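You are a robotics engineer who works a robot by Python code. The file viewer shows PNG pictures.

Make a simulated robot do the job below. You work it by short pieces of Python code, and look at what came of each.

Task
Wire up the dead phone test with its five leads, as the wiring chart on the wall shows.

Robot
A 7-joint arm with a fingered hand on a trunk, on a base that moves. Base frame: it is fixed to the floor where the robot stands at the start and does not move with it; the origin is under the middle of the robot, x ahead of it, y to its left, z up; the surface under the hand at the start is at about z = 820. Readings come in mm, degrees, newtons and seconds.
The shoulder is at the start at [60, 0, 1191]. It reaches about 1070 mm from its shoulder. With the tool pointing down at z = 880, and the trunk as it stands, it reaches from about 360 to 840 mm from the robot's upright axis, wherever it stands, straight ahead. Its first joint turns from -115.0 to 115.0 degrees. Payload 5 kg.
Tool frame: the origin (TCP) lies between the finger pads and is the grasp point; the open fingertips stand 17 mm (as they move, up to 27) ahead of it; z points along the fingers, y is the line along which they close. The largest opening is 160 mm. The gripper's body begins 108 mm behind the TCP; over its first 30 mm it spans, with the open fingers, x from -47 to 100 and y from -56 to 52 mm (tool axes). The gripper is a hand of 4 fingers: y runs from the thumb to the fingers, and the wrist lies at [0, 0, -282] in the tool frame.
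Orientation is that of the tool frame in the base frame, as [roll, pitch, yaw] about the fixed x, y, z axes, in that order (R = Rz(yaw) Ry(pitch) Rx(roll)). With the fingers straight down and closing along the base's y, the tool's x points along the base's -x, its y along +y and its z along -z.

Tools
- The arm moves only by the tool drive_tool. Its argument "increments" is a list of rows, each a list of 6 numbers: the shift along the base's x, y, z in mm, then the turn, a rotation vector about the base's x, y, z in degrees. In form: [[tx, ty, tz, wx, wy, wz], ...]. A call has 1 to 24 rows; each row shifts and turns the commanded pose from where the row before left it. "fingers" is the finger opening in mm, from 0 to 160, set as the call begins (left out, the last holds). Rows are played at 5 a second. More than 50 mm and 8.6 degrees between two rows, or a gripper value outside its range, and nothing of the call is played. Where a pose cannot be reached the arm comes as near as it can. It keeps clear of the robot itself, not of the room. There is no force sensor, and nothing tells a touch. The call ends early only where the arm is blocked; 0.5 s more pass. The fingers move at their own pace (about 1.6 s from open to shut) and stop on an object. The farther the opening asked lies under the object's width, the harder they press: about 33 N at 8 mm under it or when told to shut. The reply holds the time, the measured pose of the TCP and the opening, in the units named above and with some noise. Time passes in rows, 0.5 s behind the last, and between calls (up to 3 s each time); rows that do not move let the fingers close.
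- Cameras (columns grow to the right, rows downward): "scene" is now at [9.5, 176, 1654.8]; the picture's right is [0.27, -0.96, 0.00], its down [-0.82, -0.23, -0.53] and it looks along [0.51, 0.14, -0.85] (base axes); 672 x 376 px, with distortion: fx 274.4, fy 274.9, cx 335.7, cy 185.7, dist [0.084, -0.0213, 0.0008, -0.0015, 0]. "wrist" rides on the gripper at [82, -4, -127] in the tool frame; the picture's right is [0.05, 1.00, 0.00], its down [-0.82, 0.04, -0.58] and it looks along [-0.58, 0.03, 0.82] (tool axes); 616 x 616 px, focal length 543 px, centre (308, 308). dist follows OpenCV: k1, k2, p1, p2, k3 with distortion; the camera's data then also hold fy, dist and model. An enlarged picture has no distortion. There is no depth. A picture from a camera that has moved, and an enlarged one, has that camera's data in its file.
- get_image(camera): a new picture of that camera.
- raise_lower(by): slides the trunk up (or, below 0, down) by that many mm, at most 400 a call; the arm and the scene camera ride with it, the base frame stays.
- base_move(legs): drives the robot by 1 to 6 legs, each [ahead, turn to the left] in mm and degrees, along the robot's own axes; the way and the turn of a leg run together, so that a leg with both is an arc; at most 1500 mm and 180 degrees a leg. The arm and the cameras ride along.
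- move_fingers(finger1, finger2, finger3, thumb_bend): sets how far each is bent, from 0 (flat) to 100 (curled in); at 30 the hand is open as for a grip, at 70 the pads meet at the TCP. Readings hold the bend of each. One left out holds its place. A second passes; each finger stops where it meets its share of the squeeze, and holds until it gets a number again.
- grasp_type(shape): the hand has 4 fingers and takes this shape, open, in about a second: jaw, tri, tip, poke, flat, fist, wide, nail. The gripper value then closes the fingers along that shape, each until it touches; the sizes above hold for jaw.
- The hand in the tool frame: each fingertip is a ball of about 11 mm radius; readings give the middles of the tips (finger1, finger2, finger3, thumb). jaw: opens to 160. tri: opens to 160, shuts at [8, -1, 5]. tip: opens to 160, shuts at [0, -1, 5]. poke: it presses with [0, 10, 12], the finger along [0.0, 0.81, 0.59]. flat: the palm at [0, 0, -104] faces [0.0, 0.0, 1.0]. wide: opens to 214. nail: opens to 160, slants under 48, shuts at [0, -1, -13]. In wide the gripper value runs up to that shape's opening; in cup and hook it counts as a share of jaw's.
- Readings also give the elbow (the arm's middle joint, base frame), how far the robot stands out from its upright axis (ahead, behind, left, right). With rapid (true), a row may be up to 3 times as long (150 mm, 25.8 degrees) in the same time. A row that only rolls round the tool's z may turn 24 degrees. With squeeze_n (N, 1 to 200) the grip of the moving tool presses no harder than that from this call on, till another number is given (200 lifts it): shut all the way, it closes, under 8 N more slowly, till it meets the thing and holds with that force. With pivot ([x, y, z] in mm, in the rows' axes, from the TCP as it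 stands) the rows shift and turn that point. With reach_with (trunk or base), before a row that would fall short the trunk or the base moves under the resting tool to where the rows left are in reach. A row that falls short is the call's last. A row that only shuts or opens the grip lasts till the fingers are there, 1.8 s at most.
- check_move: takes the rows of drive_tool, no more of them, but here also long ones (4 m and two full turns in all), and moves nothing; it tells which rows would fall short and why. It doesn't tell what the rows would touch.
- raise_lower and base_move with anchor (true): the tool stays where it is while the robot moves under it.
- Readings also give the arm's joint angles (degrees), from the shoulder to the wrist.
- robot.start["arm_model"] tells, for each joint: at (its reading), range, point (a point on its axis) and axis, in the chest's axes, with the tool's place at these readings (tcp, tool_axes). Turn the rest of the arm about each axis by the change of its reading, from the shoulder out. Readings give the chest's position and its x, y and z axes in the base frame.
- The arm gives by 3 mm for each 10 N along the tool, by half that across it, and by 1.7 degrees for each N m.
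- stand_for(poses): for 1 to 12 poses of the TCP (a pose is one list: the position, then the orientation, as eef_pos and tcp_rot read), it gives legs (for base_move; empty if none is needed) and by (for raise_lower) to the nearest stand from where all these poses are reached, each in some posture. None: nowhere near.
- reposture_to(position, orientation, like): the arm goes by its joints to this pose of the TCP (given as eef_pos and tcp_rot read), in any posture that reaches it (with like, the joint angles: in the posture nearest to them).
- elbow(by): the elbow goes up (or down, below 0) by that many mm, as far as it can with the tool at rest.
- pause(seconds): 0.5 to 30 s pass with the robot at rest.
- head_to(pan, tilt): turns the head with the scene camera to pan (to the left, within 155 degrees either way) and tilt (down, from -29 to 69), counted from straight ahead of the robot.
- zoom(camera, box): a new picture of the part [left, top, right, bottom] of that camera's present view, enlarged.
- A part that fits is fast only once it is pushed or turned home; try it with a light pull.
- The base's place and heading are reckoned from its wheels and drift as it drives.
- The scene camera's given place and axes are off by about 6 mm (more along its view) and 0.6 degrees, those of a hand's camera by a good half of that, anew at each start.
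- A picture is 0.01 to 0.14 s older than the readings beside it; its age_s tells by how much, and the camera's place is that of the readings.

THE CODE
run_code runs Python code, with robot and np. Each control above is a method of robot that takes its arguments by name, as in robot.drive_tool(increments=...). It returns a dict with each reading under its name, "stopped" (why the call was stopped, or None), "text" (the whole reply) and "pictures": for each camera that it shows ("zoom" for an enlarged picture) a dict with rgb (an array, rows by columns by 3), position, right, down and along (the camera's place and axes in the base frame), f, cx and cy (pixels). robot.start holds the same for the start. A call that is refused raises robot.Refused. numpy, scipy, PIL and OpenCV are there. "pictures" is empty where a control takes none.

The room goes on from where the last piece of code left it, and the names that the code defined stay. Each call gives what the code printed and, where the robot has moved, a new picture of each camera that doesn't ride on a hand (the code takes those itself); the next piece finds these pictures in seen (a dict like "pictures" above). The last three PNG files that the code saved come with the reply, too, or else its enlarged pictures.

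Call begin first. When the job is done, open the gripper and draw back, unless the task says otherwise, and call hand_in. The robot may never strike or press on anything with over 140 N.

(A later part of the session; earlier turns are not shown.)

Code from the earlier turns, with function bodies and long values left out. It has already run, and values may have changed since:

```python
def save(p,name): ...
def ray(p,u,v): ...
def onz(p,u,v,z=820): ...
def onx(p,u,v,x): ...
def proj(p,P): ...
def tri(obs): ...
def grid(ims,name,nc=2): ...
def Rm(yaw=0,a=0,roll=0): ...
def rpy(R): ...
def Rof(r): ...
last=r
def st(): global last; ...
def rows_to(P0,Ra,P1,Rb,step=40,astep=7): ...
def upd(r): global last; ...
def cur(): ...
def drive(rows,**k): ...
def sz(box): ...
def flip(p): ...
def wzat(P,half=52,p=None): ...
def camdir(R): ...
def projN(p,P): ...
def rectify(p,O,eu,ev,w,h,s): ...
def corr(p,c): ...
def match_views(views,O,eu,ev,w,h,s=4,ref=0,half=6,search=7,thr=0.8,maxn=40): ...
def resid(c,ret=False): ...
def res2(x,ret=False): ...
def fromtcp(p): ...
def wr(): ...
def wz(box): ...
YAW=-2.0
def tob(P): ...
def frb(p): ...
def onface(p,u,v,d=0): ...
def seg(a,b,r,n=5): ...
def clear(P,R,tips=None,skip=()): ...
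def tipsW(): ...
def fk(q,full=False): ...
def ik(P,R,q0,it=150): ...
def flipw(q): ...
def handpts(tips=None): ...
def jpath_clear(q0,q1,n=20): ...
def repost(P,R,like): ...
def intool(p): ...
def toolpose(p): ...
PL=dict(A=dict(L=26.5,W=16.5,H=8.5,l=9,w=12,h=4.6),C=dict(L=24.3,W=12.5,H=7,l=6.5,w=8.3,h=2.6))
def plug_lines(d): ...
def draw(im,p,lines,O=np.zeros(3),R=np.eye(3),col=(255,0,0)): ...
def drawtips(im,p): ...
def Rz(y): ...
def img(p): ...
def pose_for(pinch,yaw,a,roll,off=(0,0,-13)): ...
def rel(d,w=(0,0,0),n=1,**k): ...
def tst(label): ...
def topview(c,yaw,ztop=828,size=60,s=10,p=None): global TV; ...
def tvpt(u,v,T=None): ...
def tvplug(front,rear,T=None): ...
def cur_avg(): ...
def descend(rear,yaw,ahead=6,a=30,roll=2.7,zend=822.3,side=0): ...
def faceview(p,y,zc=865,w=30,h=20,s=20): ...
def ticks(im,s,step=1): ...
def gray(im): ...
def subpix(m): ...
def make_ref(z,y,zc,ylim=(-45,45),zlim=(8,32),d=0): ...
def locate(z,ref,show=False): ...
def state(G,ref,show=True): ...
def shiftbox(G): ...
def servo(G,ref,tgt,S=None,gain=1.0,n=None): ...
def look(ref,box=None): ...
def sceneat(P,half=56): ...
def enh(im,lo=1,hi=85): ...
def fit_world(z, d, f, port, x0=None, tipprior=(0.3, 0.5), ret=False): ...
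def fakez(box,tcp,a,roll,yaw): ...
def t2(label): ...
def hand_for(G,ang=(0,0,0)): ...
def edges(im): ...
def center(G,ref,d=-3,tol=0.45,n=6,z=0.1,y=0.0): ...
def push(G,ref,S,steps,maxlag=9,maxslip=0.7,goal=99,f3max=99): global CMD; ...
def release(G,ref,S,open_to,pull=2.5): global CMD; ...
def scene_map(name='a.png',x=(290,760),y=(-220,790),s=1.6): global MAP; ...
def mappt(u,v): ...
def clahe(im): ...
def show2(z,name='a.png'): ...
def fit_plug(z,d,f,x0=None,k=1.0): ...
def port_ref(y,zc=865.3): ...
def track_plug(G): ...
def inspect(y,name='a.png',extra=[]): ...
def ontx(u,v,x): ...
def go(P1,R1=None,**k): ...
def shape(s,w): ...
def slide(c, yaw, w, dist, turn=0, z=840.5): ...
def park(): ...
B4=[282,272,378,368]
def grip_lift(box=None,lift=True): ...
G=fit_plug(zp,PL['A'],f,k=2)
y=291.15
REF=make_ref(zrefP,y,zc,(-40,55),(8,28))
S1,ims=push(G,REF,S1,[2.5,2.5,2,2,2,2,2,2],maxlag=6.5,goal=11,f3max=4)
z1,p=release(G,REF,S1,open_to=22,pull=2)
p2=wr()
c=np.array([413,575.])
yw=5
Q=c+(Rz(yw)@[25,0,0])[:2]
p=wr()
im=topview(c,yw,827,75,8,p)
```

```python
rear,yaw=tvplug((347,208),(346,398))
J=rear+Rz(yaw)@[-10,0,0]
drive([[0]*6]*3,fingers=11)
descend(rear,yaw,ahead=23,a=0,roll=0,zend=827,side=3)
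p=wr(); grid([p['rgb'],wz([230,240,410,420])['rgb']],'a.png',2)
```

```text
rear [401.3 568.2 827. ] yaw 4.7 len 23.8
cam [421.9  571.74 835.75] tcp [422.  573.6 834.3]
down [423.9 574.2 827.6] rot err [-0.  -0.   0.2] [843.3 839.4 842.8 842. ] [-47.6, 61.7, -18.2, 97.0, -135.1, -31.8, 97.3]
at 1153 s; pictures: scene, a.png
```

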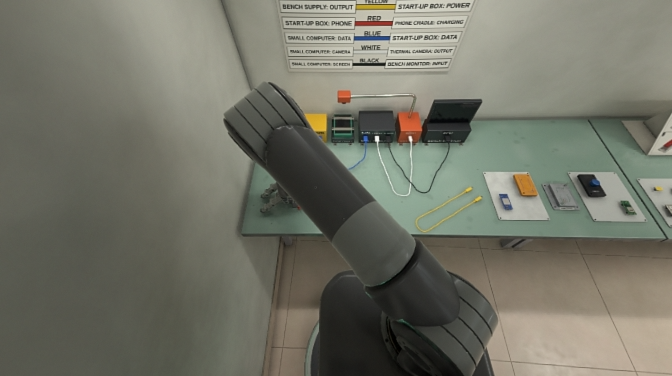

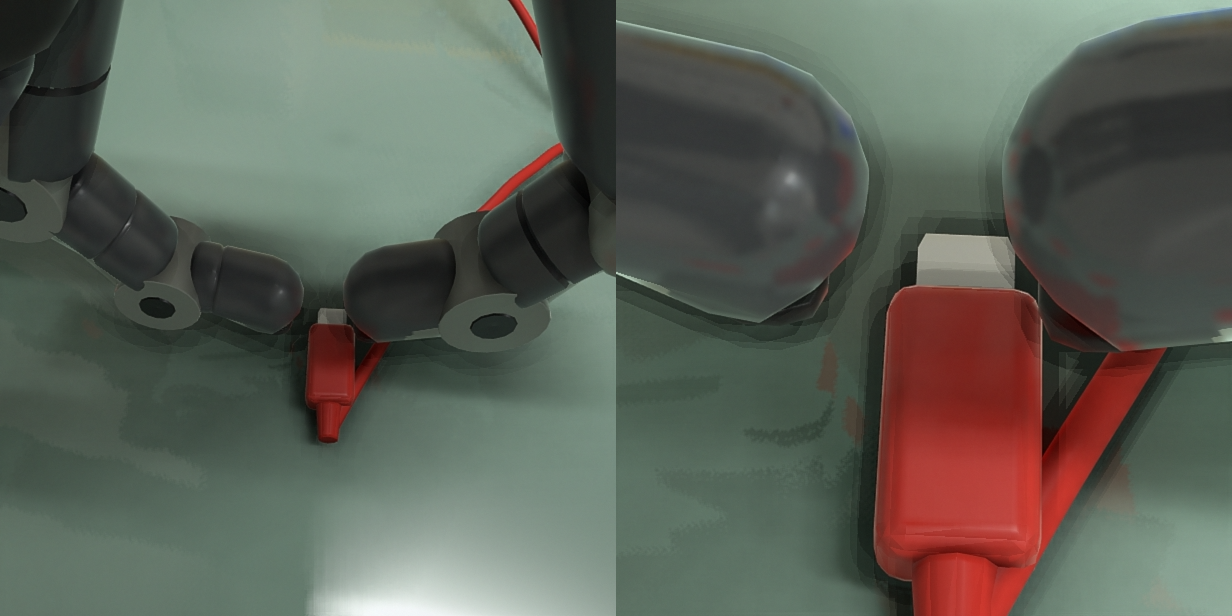

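```python
rel(Rz(yaw)@[-2,-2,0]); rel([0,0,-5],n=3); i0=wz([230,240,410,420])['rgb']; print(cur()[0])
drive([[0]*6],fingers=0,squeeze_n=8); upd(robot.pause(seconds=1)); print(last['width']); upd(robot.move_fingers(finger1=0,finger3=0))
rel([0,0,7],n=2); i1=wz([230,240,410,420])['rgb']
P,R=cur(); r0=P-np.array([J[0],J[1],P[2]])
for k,ang in enumerate((35,70,105,135)):
    Q=np.array([J[0]-3*k,J[1]+2*k,P[2]])+Rz(ang)@r0
    go(Q,Rm(yaw+ang,0,0),skip=('table',),step=8,astep=6)
    if k==1: i2=wr()['rgb']
print(cur()[0],last['joint angles']); grid([i0,i1,i2,wr()['rgb']],'a.png',2)
```

```text
[423.  572.  821.4]
4.7
[357.1 592.2 828.6] [-50.7, 58.0, -13.7, 105.5, -139.5, -24.0, -33.9]
at 1164 s; pictures: scene, a.png
```

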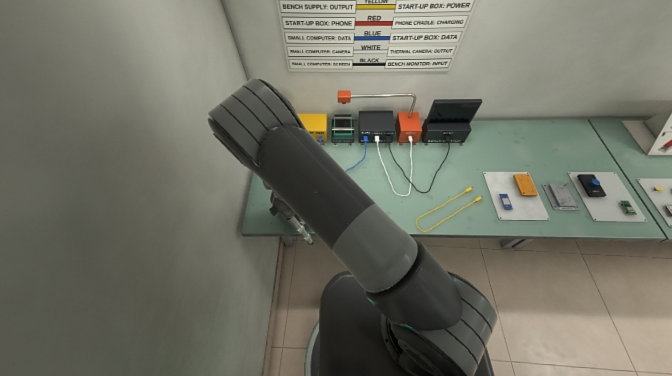

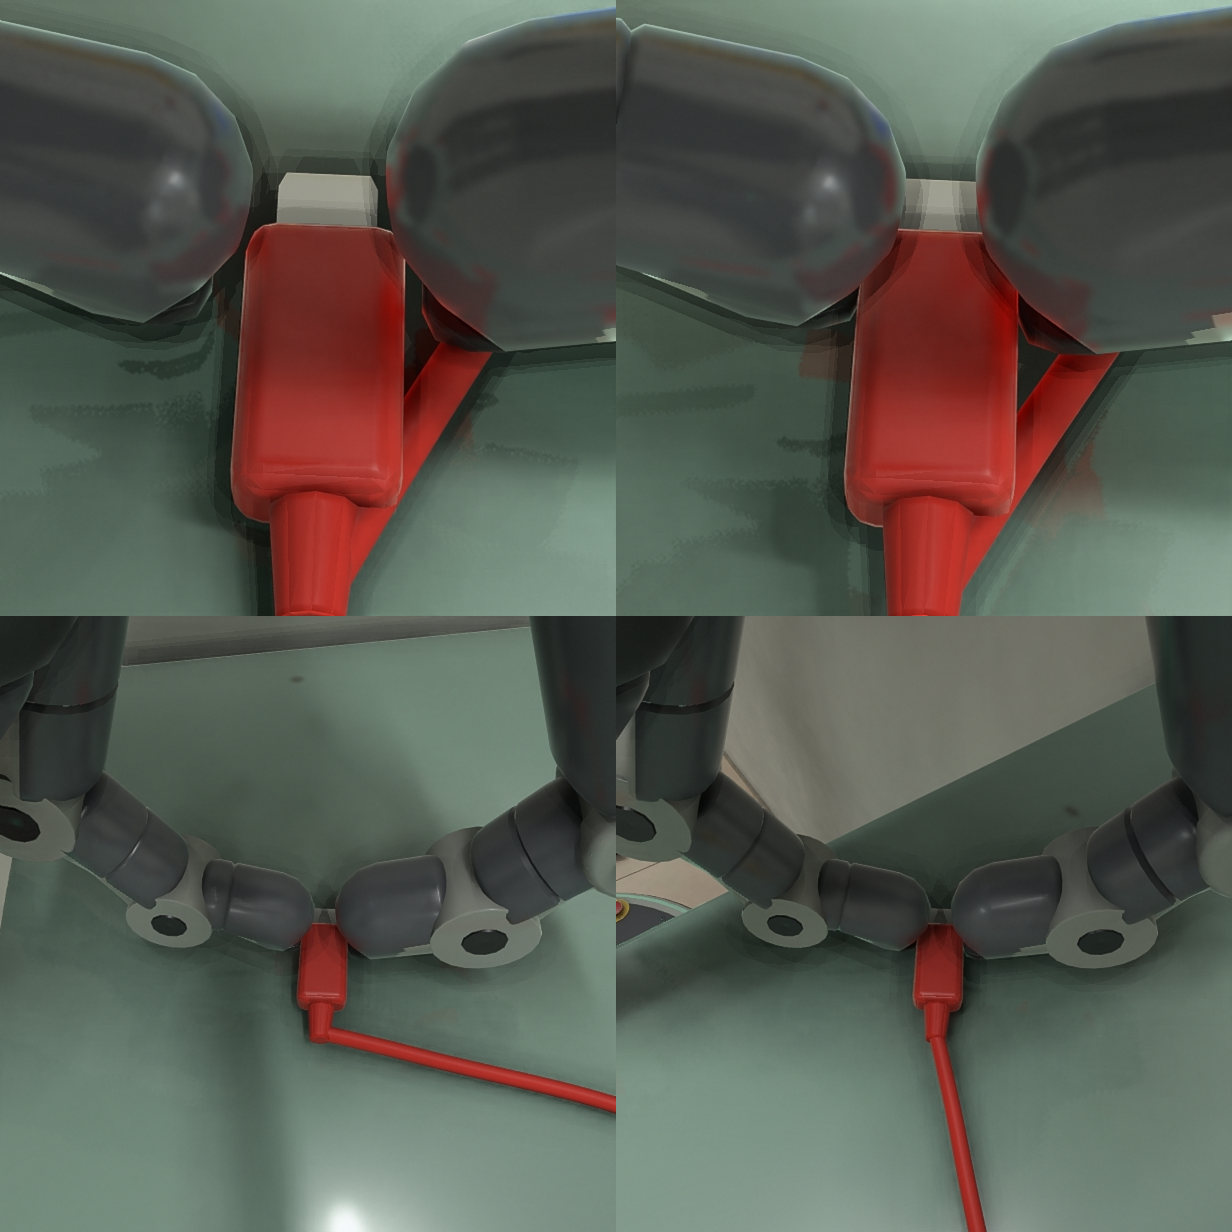

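```python
yaw=118; rear=np.array([373,577,827.]); Q=rear+Rz(yaw)@[21,3,0]
go([Q[0],Q[1],828.5],Rm(yaw,0,0),skip=('table',),step=6,astep=5); rel([0,0,-6],n=3)
drive([[0]*6]*3,fingers=23,squeeze_n=200); i0=wz([230,240,410,420])['rgb']
rel([0,0,25],n=3); c=(rear+Rz(yaw)@[12,0,0])[:2]; Q=c+(Rz(yaw)@[25,0,0])[:2]
go([Q[0],Q[1],882],Rm(yaw,0)); p=wr(); im=topview(c,yaw,827,50,12,p); grid([im,p['rgb'],i0],'a.png',3)
```

```text
at 1170 s; pictures: scene, a.png
```

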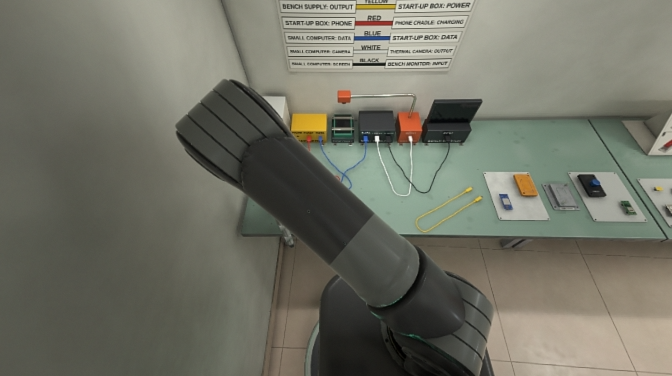

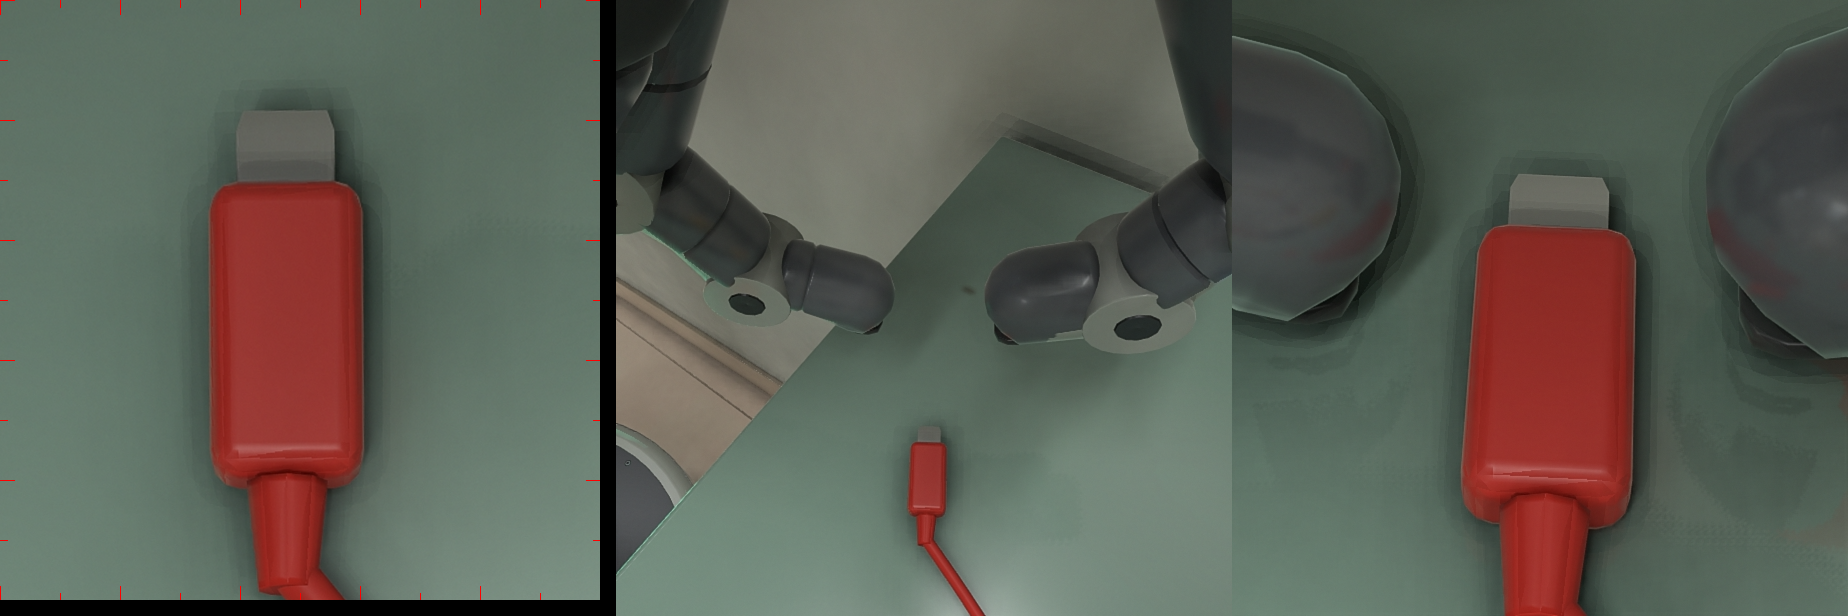

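```python
try:
    print([np.round(onz(p,u,v,820),1) for u,v in ((390,137),(4,570),(160,395))])
except Exception as e: print(e)
rear,yaw=tvplug((286,182),(287,466))
R=Rm(yaw,36,-1.5); Q=rear+Rz(yaw)@[7,2,0]; Q[2]=824; print('f1',Q+R@[30,125,-14],'f1 mid',Q+R@[30,95,-45])
descend(rear,yaw,ahead=7,a=36,roll=-1.5,zend=827,side=2)
p=wr(); grid([p['rgb'],wz([230,240,410,420])['rgb']],'a.png',2)
```

```text
[array([308.2, 771.5, 820. ]), array([296.6, 510.7, 820. ]), array([299.9, 584.4, 820. ])]
rear [372.9  574.87 827.  ] yaw 118.2 len 23.7
f1 [273.21 492.48 814.42] f1 mid [307.68 490.29 840.28]
cam [362.99 576.63 832.67] tcp [366.1 578.3 832.9]
down [370.2 583.9 827. ] rot err [ 0.05 -0.31 -0.36] [817.58 835.79 853.44 839.57] [-11.9, 65.1, 7.4, 100.7, -114.1, -41.9, -54.4]
at 1174 s; pictures: scene, a.png
```

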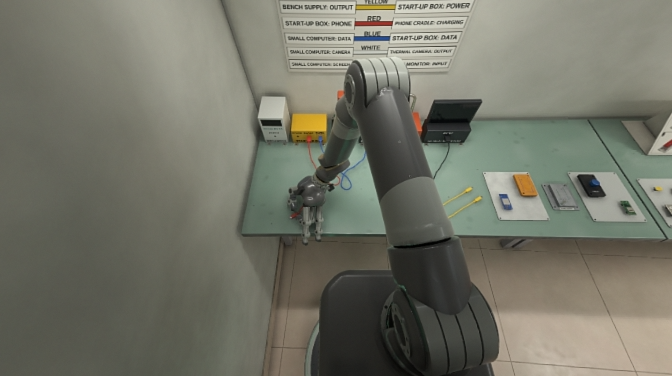

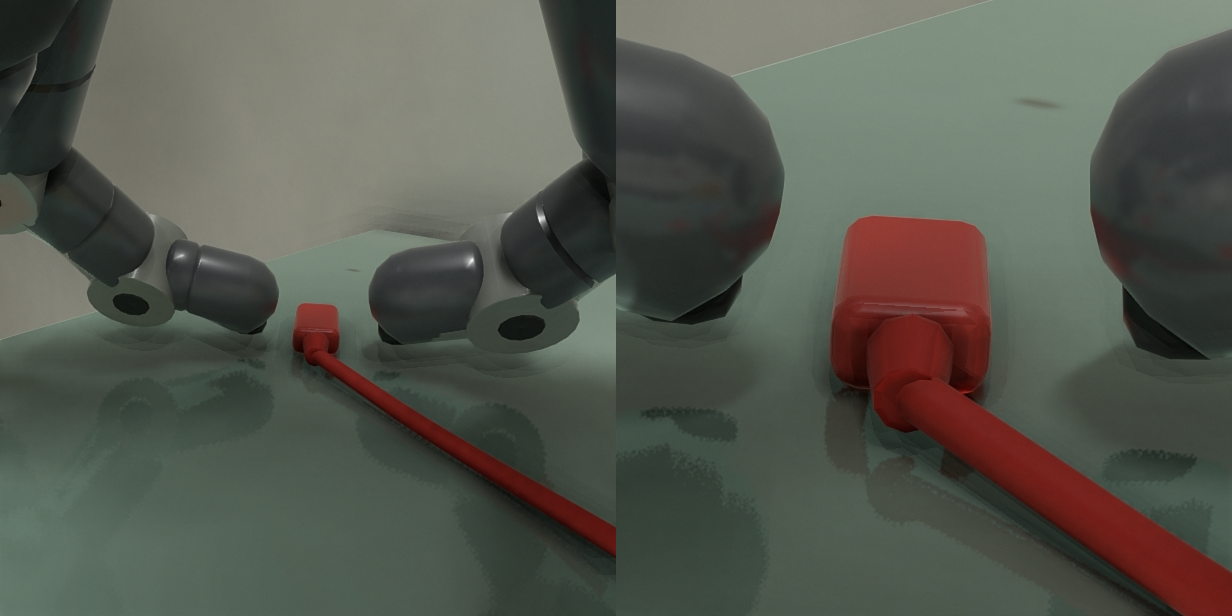

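```python
rel(Rz(yaw)@[-3,1,-3.6],n=3); print(cur()[0]); p=wr(); grid([p['rgb'],wz([230,240,410,420])['rgb']],'a.png',2)
```

```text
[370.6 580.6 824. ]
at 1175 s; pictures: scene, a.png
```

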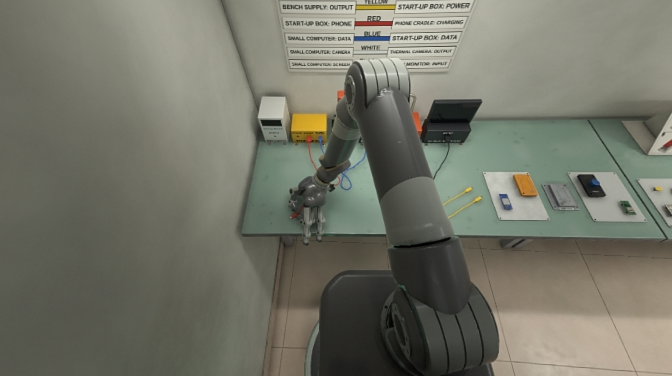

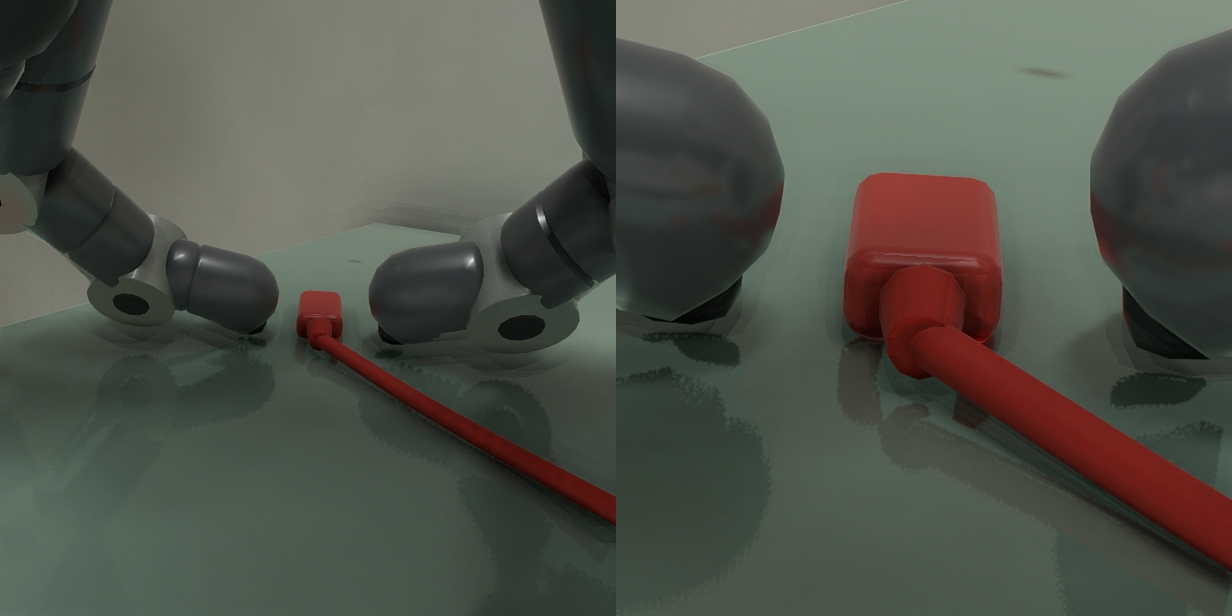

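```python
rel([0,0,-0.9]); zp=grip_lift(B4); show2(zp,'b.png')
```

```text
6N 5.3 [368.6 579.5 825.2]
full 3.2 [368.8 579.6 825.5]
[[29.7, 122.1, -13.0], [-0.5, 10.6, -10.7], [-29.8, 123.7, -15.2], [0.5, -17.4, -13.0]] [371.  580.4 858. ]
at 1185 s; pictures: scene, a.png, b.png
```

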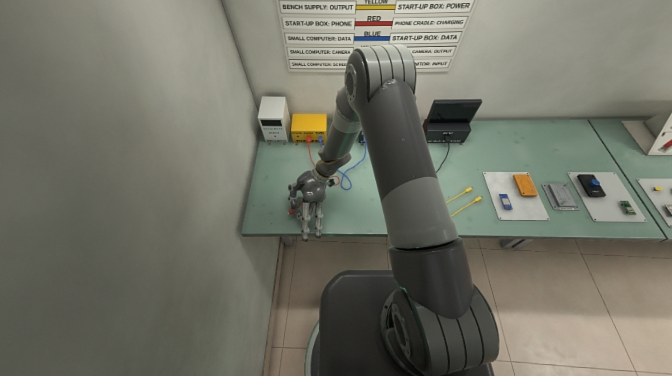

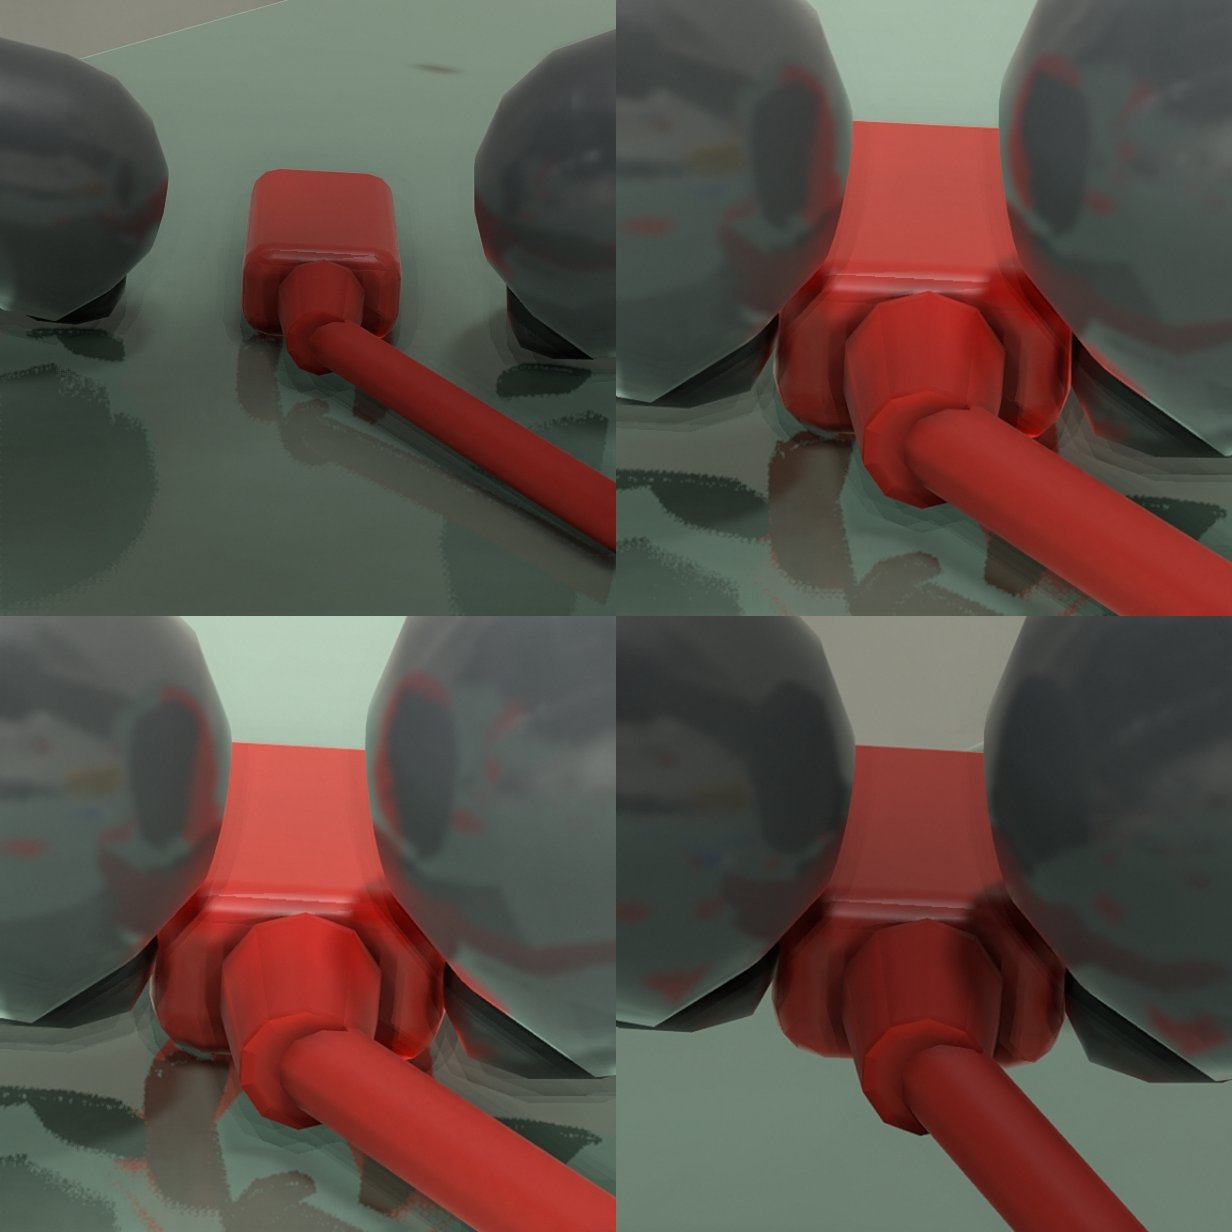

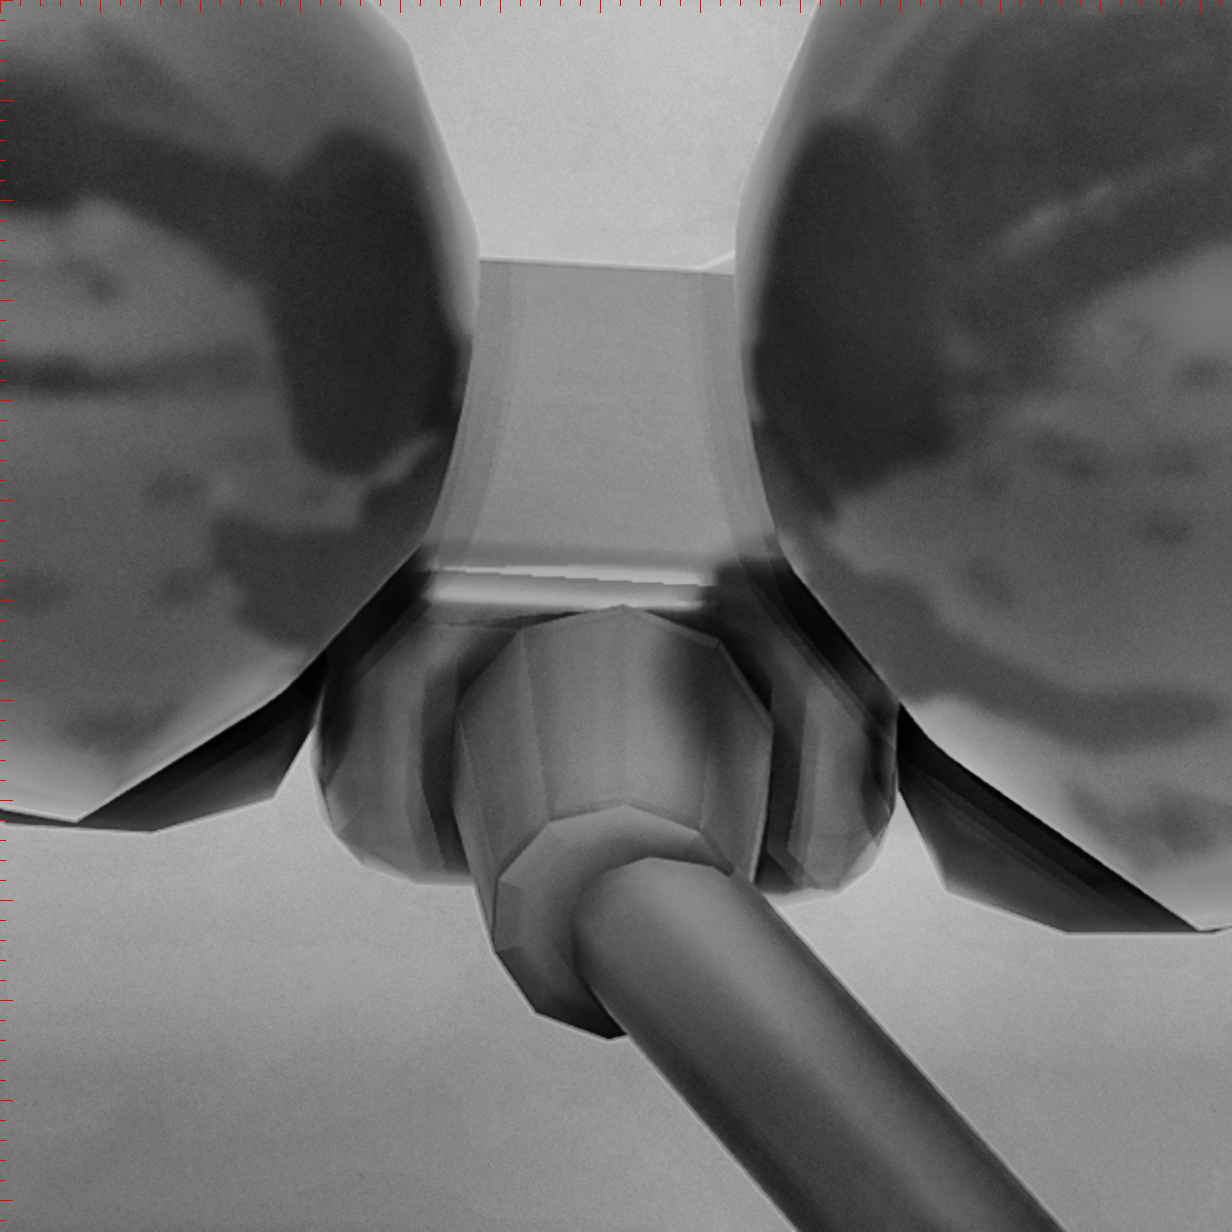

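```python
f=dict(front=[(490,259),(730,273)],left=[(312,740),(312,765)],right=[(898,790)],bottom=[(430,884),(785,904)],root=(614,720),end=(616,920))
G=fit_plug(zp,PL['Cb'],f,k=2); G['box']=B4
go([385,540,930],Rm(90,28,0),step=30,astep=8)
go([440,430,980],Rm(30,28,0),step=30,astep=8); print(last['joint angles'],track_plug(G)[0])
R=hand_for(G,(0.5,-0.8,1.2)); y=146.4; zc=863.15
go(frb([-120,y,950])-R@G['tip'],R,step=30,astep=8)
go(frb([-45,y,885])-R@G['tip'],R,step=25)
go(frb([-16,y,zc+2])-R@G['tip'],R,step=12,margin=2)
S1=state(G,REF0 if 'REF0' in globals() else REF) if False else None
zport,zref=port_ref(y,zc); z=wz(B4); show2(z,'b.png'); print(last['joint angles'],track_plug(G)[0],tob(tipsW()))
s=sceneat([560,430,850],110); grid([s['rgb'],wr()['rgb']],'c.png')
```

```text
tip (fwd,left,up) [26.83 -2.75 -4.61] rear [-4.43 -2.97 -1.66] roll,pitch(down+),yaw [0.79 5.38 0.41] res [ 0.02 -0.01  0.01 -0.02  0.01 -0.01  0.01  0.04 -0.01]
[-15.6, 32.2, -2.0, 133.7, -31.5, -17.8, -65.6] [0.09 1.39 0.54 0.25 0.07 0.59]
[-25.0, 64.3, -15.8, 93.3, -1.7, -12.5, -59.6] [0.09 1.72 0.   0.29 0.14 0.52] [[-74.7  268.78 858.69]
 [-47.69 157.33 875.75]
 [-27.77 271.93 896.26]
 [-49.51 129.31 877.22]]
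at 1193 s; pictures: scene, a.png, b.png, c.png
```

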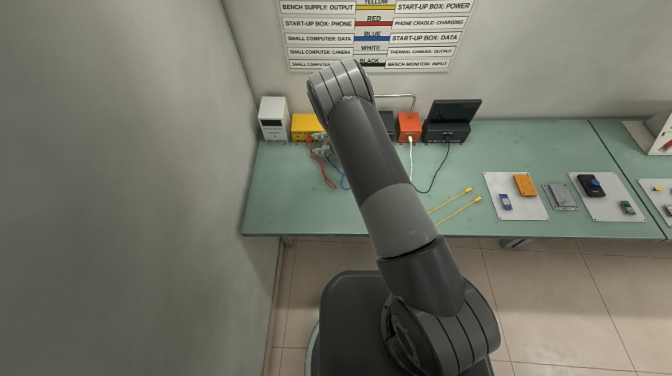

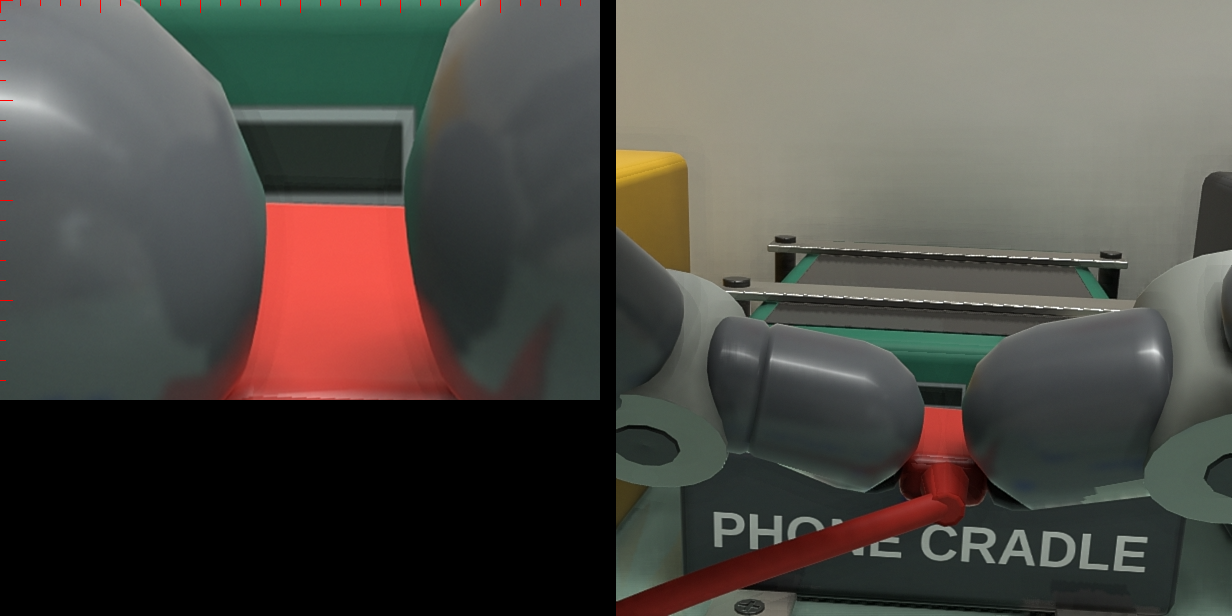

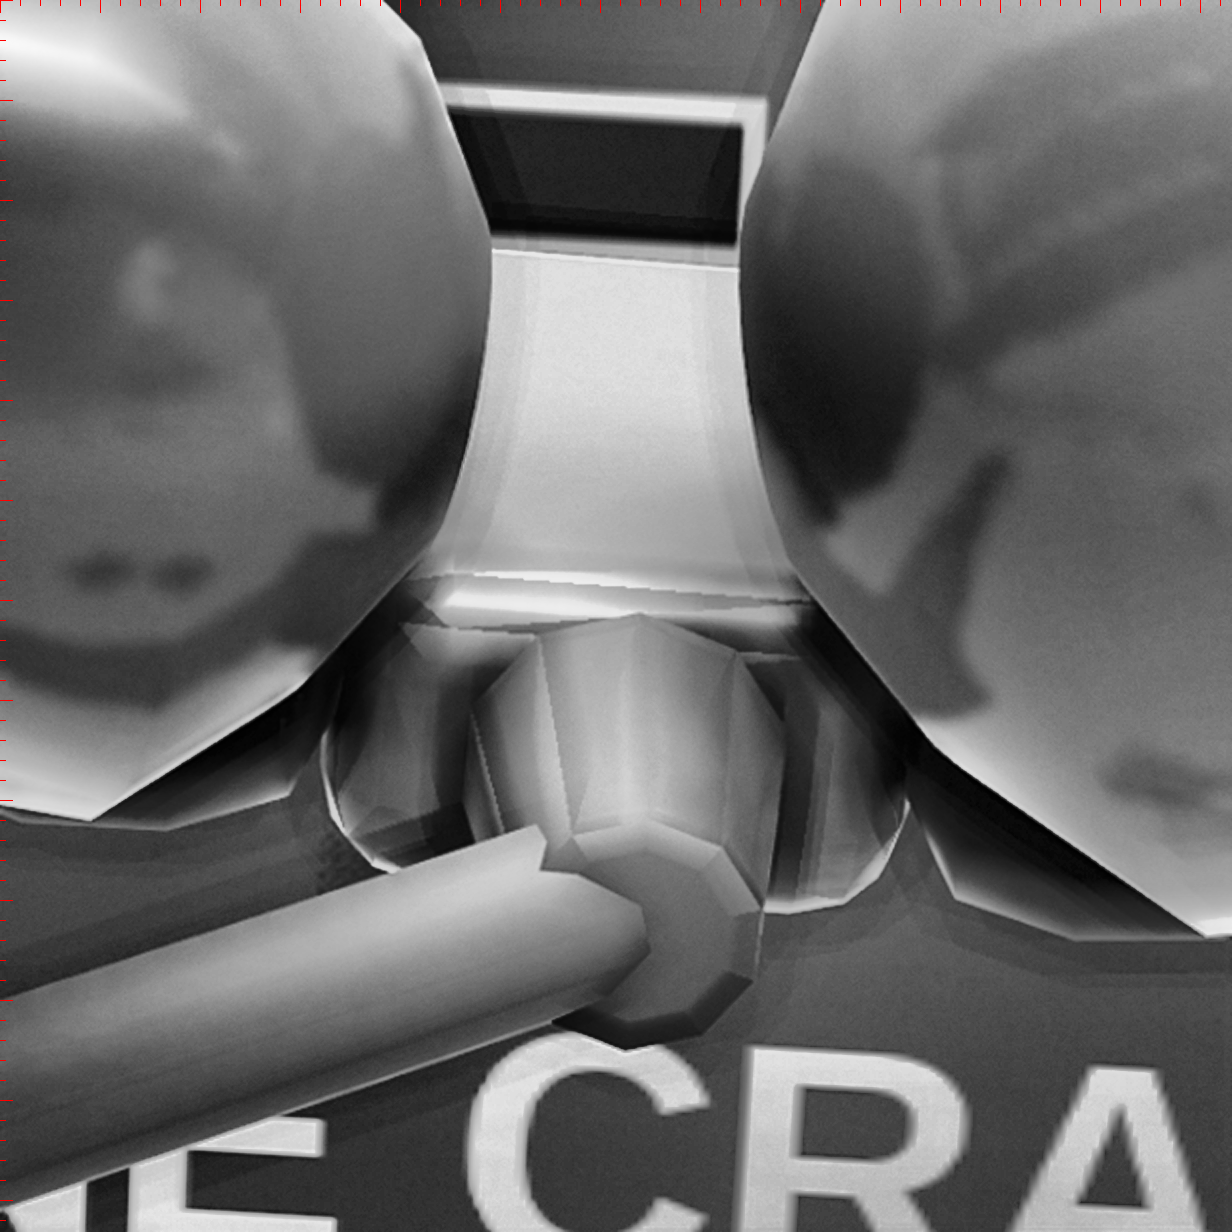

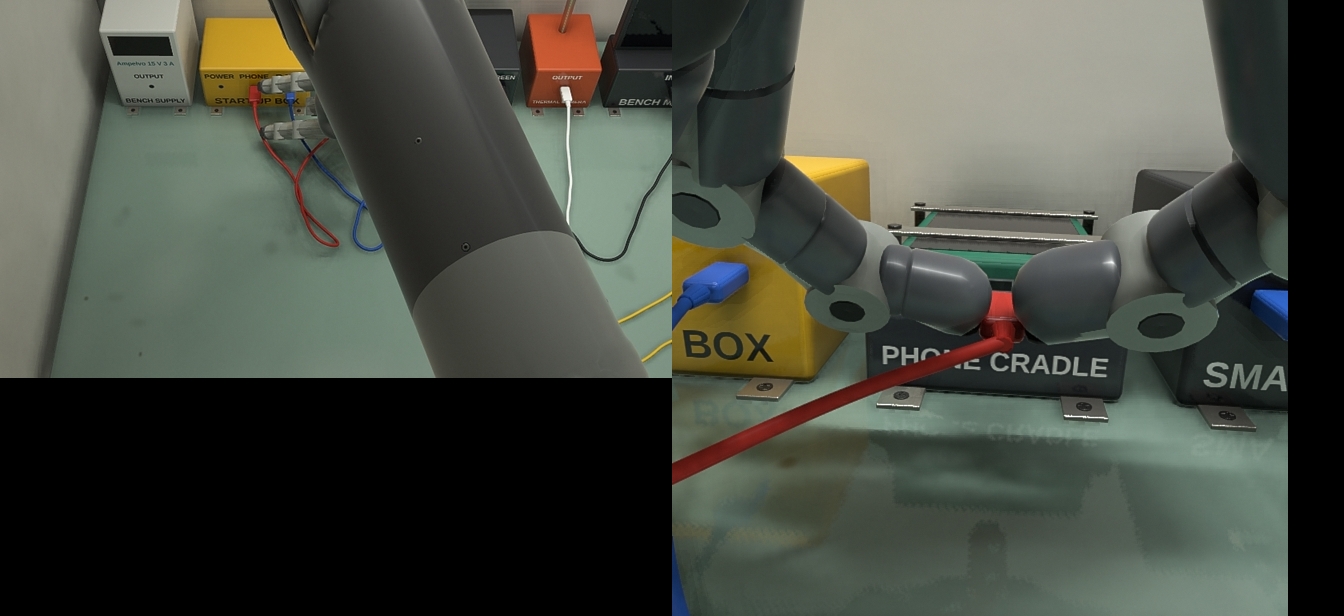

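```python
f=dict(front=[(500,250),(730,268)],left=[(321,745),(321,770)],right=[(909,800)],bottom=[(785,914)],root=(629,725),end=(631,930))
G=fit_plug(z,PL['Cb'],f,k=2); G['box']=B4
y=146.12; zc=865.3
REF=make_ref(zref,y,zc,(-45,-6),(-36,-24)); print(len(REF['pts']))
P,R0_=cur(); tip=P+R0_@G['tip']; R=hand_for(G,(0.3,-0.8,1.4)); go(tip-R@G['tip'],R,margin=0)
S1=state(G,REF); S1=center(G,REF,d=-6,tol=0.35,z=0.1); i0=S1['im']; print(S1['f3'])
grid([i0,wr()['rgb']],'a.png')
```

```text
tip (fwd,left,up) [26.21 -2.93 -4.03] rear [-5.08 -3.22 -1.52] roll,pitch(down+),yaw [1.97 4.57 0.51] res [ 0.02 -0.02  0.01 -0.02  0.01 -0.    0.02 -0.01]
16
locate 16 [ 0.45 -1.82 -0.08  0.03  0.02  0.04] 0.003713712933688702
  tip [-15.37  -0.27   0.89] ang [ 0.62 -0.6   1.47] f3 front -18.0 slip [ 0.01 -0.01  0.87  0.01  0.01  0.94]
centred 3 [-5.51 -0.16  0.13] [ 0.58 -0.64  1.34] f3 -7.9 slip [0.01 0.03 0.92 0.01 0.   0.89]
[-17.88 274.24 894.04]
at 1195 s; pictures: scene, a.png
```

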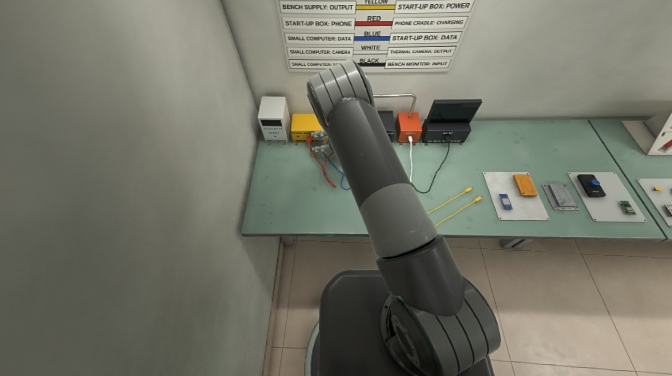

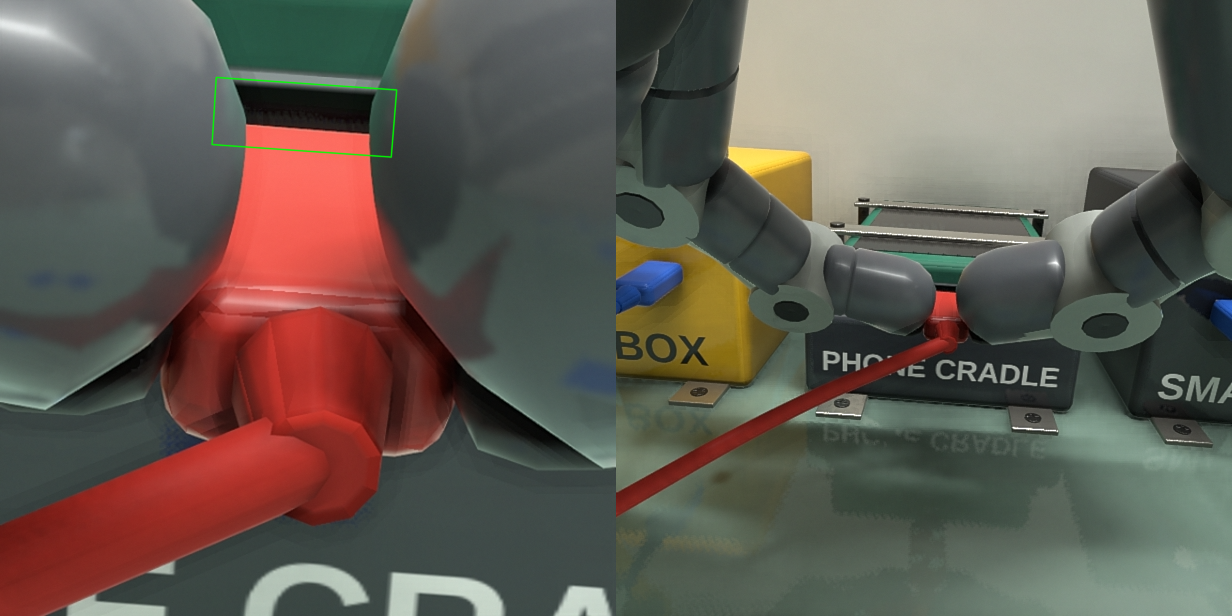

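```python
P,R0_=cur(); tip=P+R0_@G['tip']; R=hand_for(G,(0.0,-1.2,2.3)); go(tip-R@G['tip'],R,margin=0)
S1=center(G,REF,d=-4,tol=0.3,z=0.1,n=4); CMD=S1['tip'][0]; print(S1['f3'])
S1,ims=push(G,REF,S1,[2,2,2,2,2,2,2,2,2],maxlag=6.8,goal=9,f3max=4)
zz=wz([250,220,400,370])
grid([ims[0],ims[min(2,len(ims)-1)],ims[-1],zz['rgb']],'a.png',2); print(S1['f3'])
```

```text
centred 1 [-4.28  0.29 -0.14] [ 0.14 -1.11  2.5 ] f3 -9.5 slip [0.   0.06 0.88 0.02 0.02 0.9 ]
[-19.48 274.61 892.69]
tip [-2.1   0.47 -0.33] ang [ 0.09 -1.21  2.47] lag -0.2 f3 -7.3 slip [0.   0.07 0.77 0.02 0.01 0.89]
tip [-0.82  0.55  0.26] ang [ 0.09 -1.07  2.45] lag 0.5 f3 -5.9 slip [0.   0.06 0.87 0.03 0.02 0.89]
tip [0.22 0.3  0.23] ang [ 0.1  -1.08  2.44] lag 1.5 f3 -4.8 slip [-0.02  0.01  0.88  0.06  0.01  0.87]
tip [0.38 0.33 0.1 ] ang [ 0.08 -1.03  2.41] lag 3.3 f3 -4.6 slip [-0.01 -0.05  0.88  0.06  0.03  0.86]
tip [ 1.69 -0.28  0.08] ang [ 0.12 -1.06  2.37] lag 4.0 f3 -3.2 slip [-0.   -0.11  0.8   0.09  0.02  0.85]
tip [ 2.78 -0.53  0.03] ang [ 0.06 -0.99  2.3 ] lag 4.9 f3 -1.9 slip [-0.01  0.16  0.76  0.08  0.01  0.86]
tip [ 5.61 -0.46  0.  ] ang [ 0.01 -1.06  2.51] lag 4.1 f3 -0.3 slip [-0.01  0.2   0.66  0.07  0.04  0.82]
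tip [ 5.77 -0.42 -0.03] ang [ 0.01 -1.03  2.28] lag 5.9 f3 -1.8 slip [-0.05  0.19  0.64  0.03  0.02  0.82]
tip [ 5.92 -0.38 -0.17] ang [ 0.03 -0.96  2.28] lag 7.8 f3 -0.2 slip [-0.09  0.1   0.62 -0.02 -0.01  0.8 ]
[-10.19 276.56 893.66]
at 1201 s; pictures: scene, a.png
```

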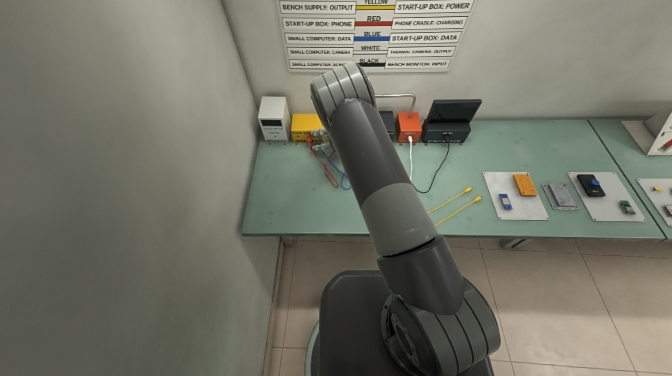

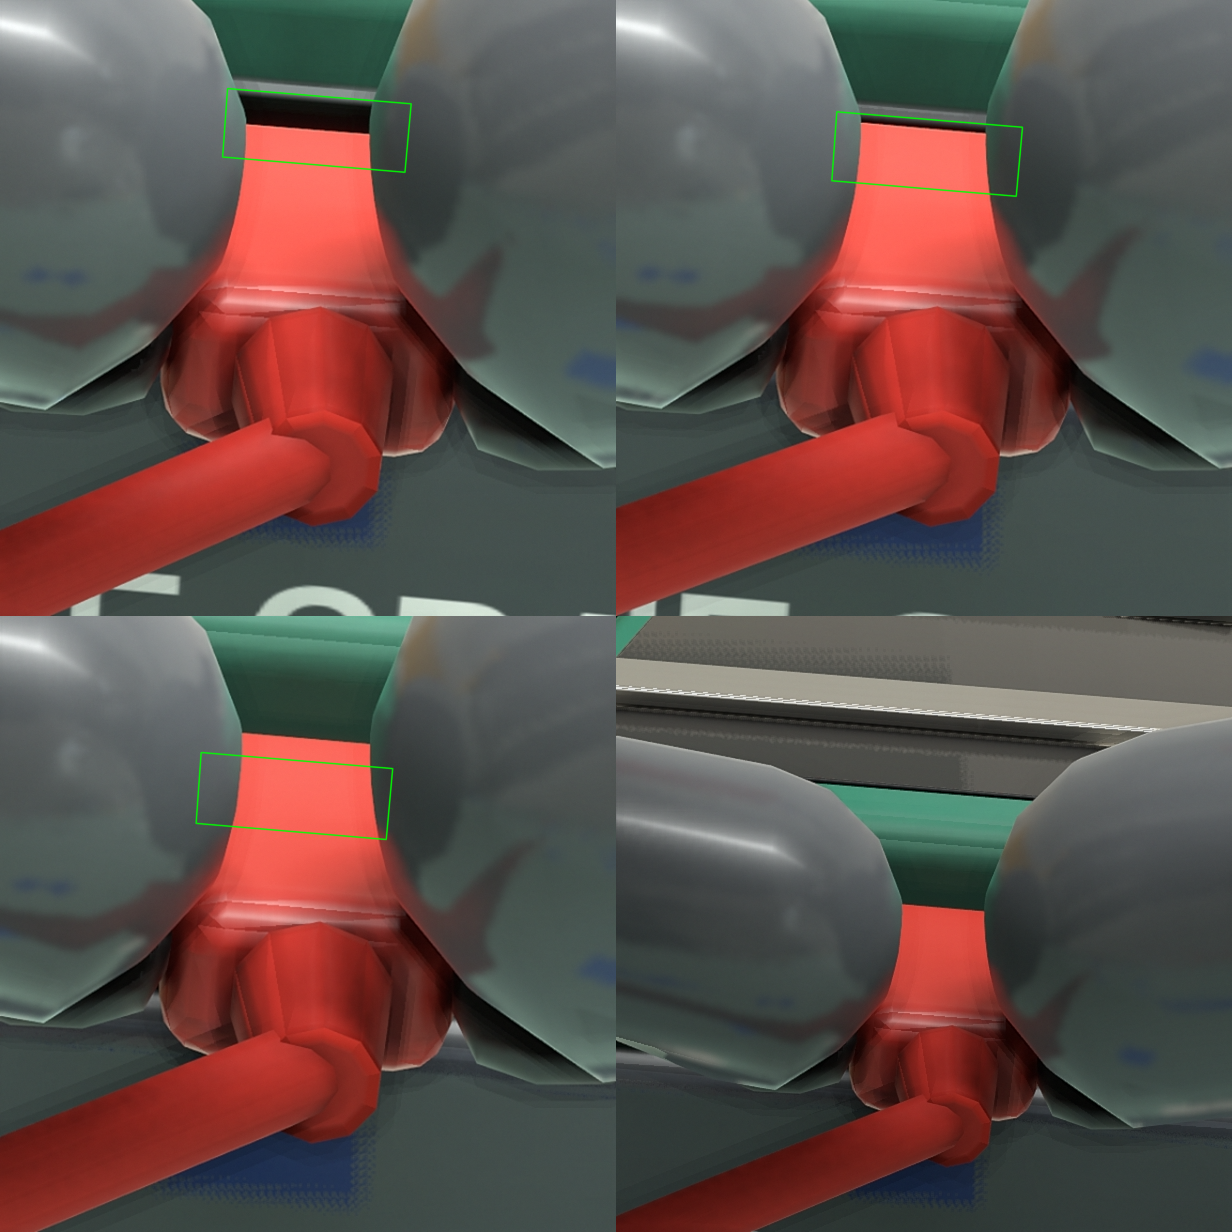

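```python
z1,p=release(G,REF,S1,open_to=20,pull=2)
z2=inspect(y,'a.png',[z1['rgb'],p['rgb']])
```

```text
pulled: tip [ 5.69 -0.14  0.29] slip [0.03 0.36 0.69 0.   0.1  0.83]
rest: tip [ 5.63 -0.13  0.24]
nail 19.7 [[29.8, 122.3, -12.8], [-0.4, 21.3, -10.4], [-29.5, 124.7, -14.4], [-0.3, -23.1, -14.1]]
at 1210 s; pictures: scene, a.png
```

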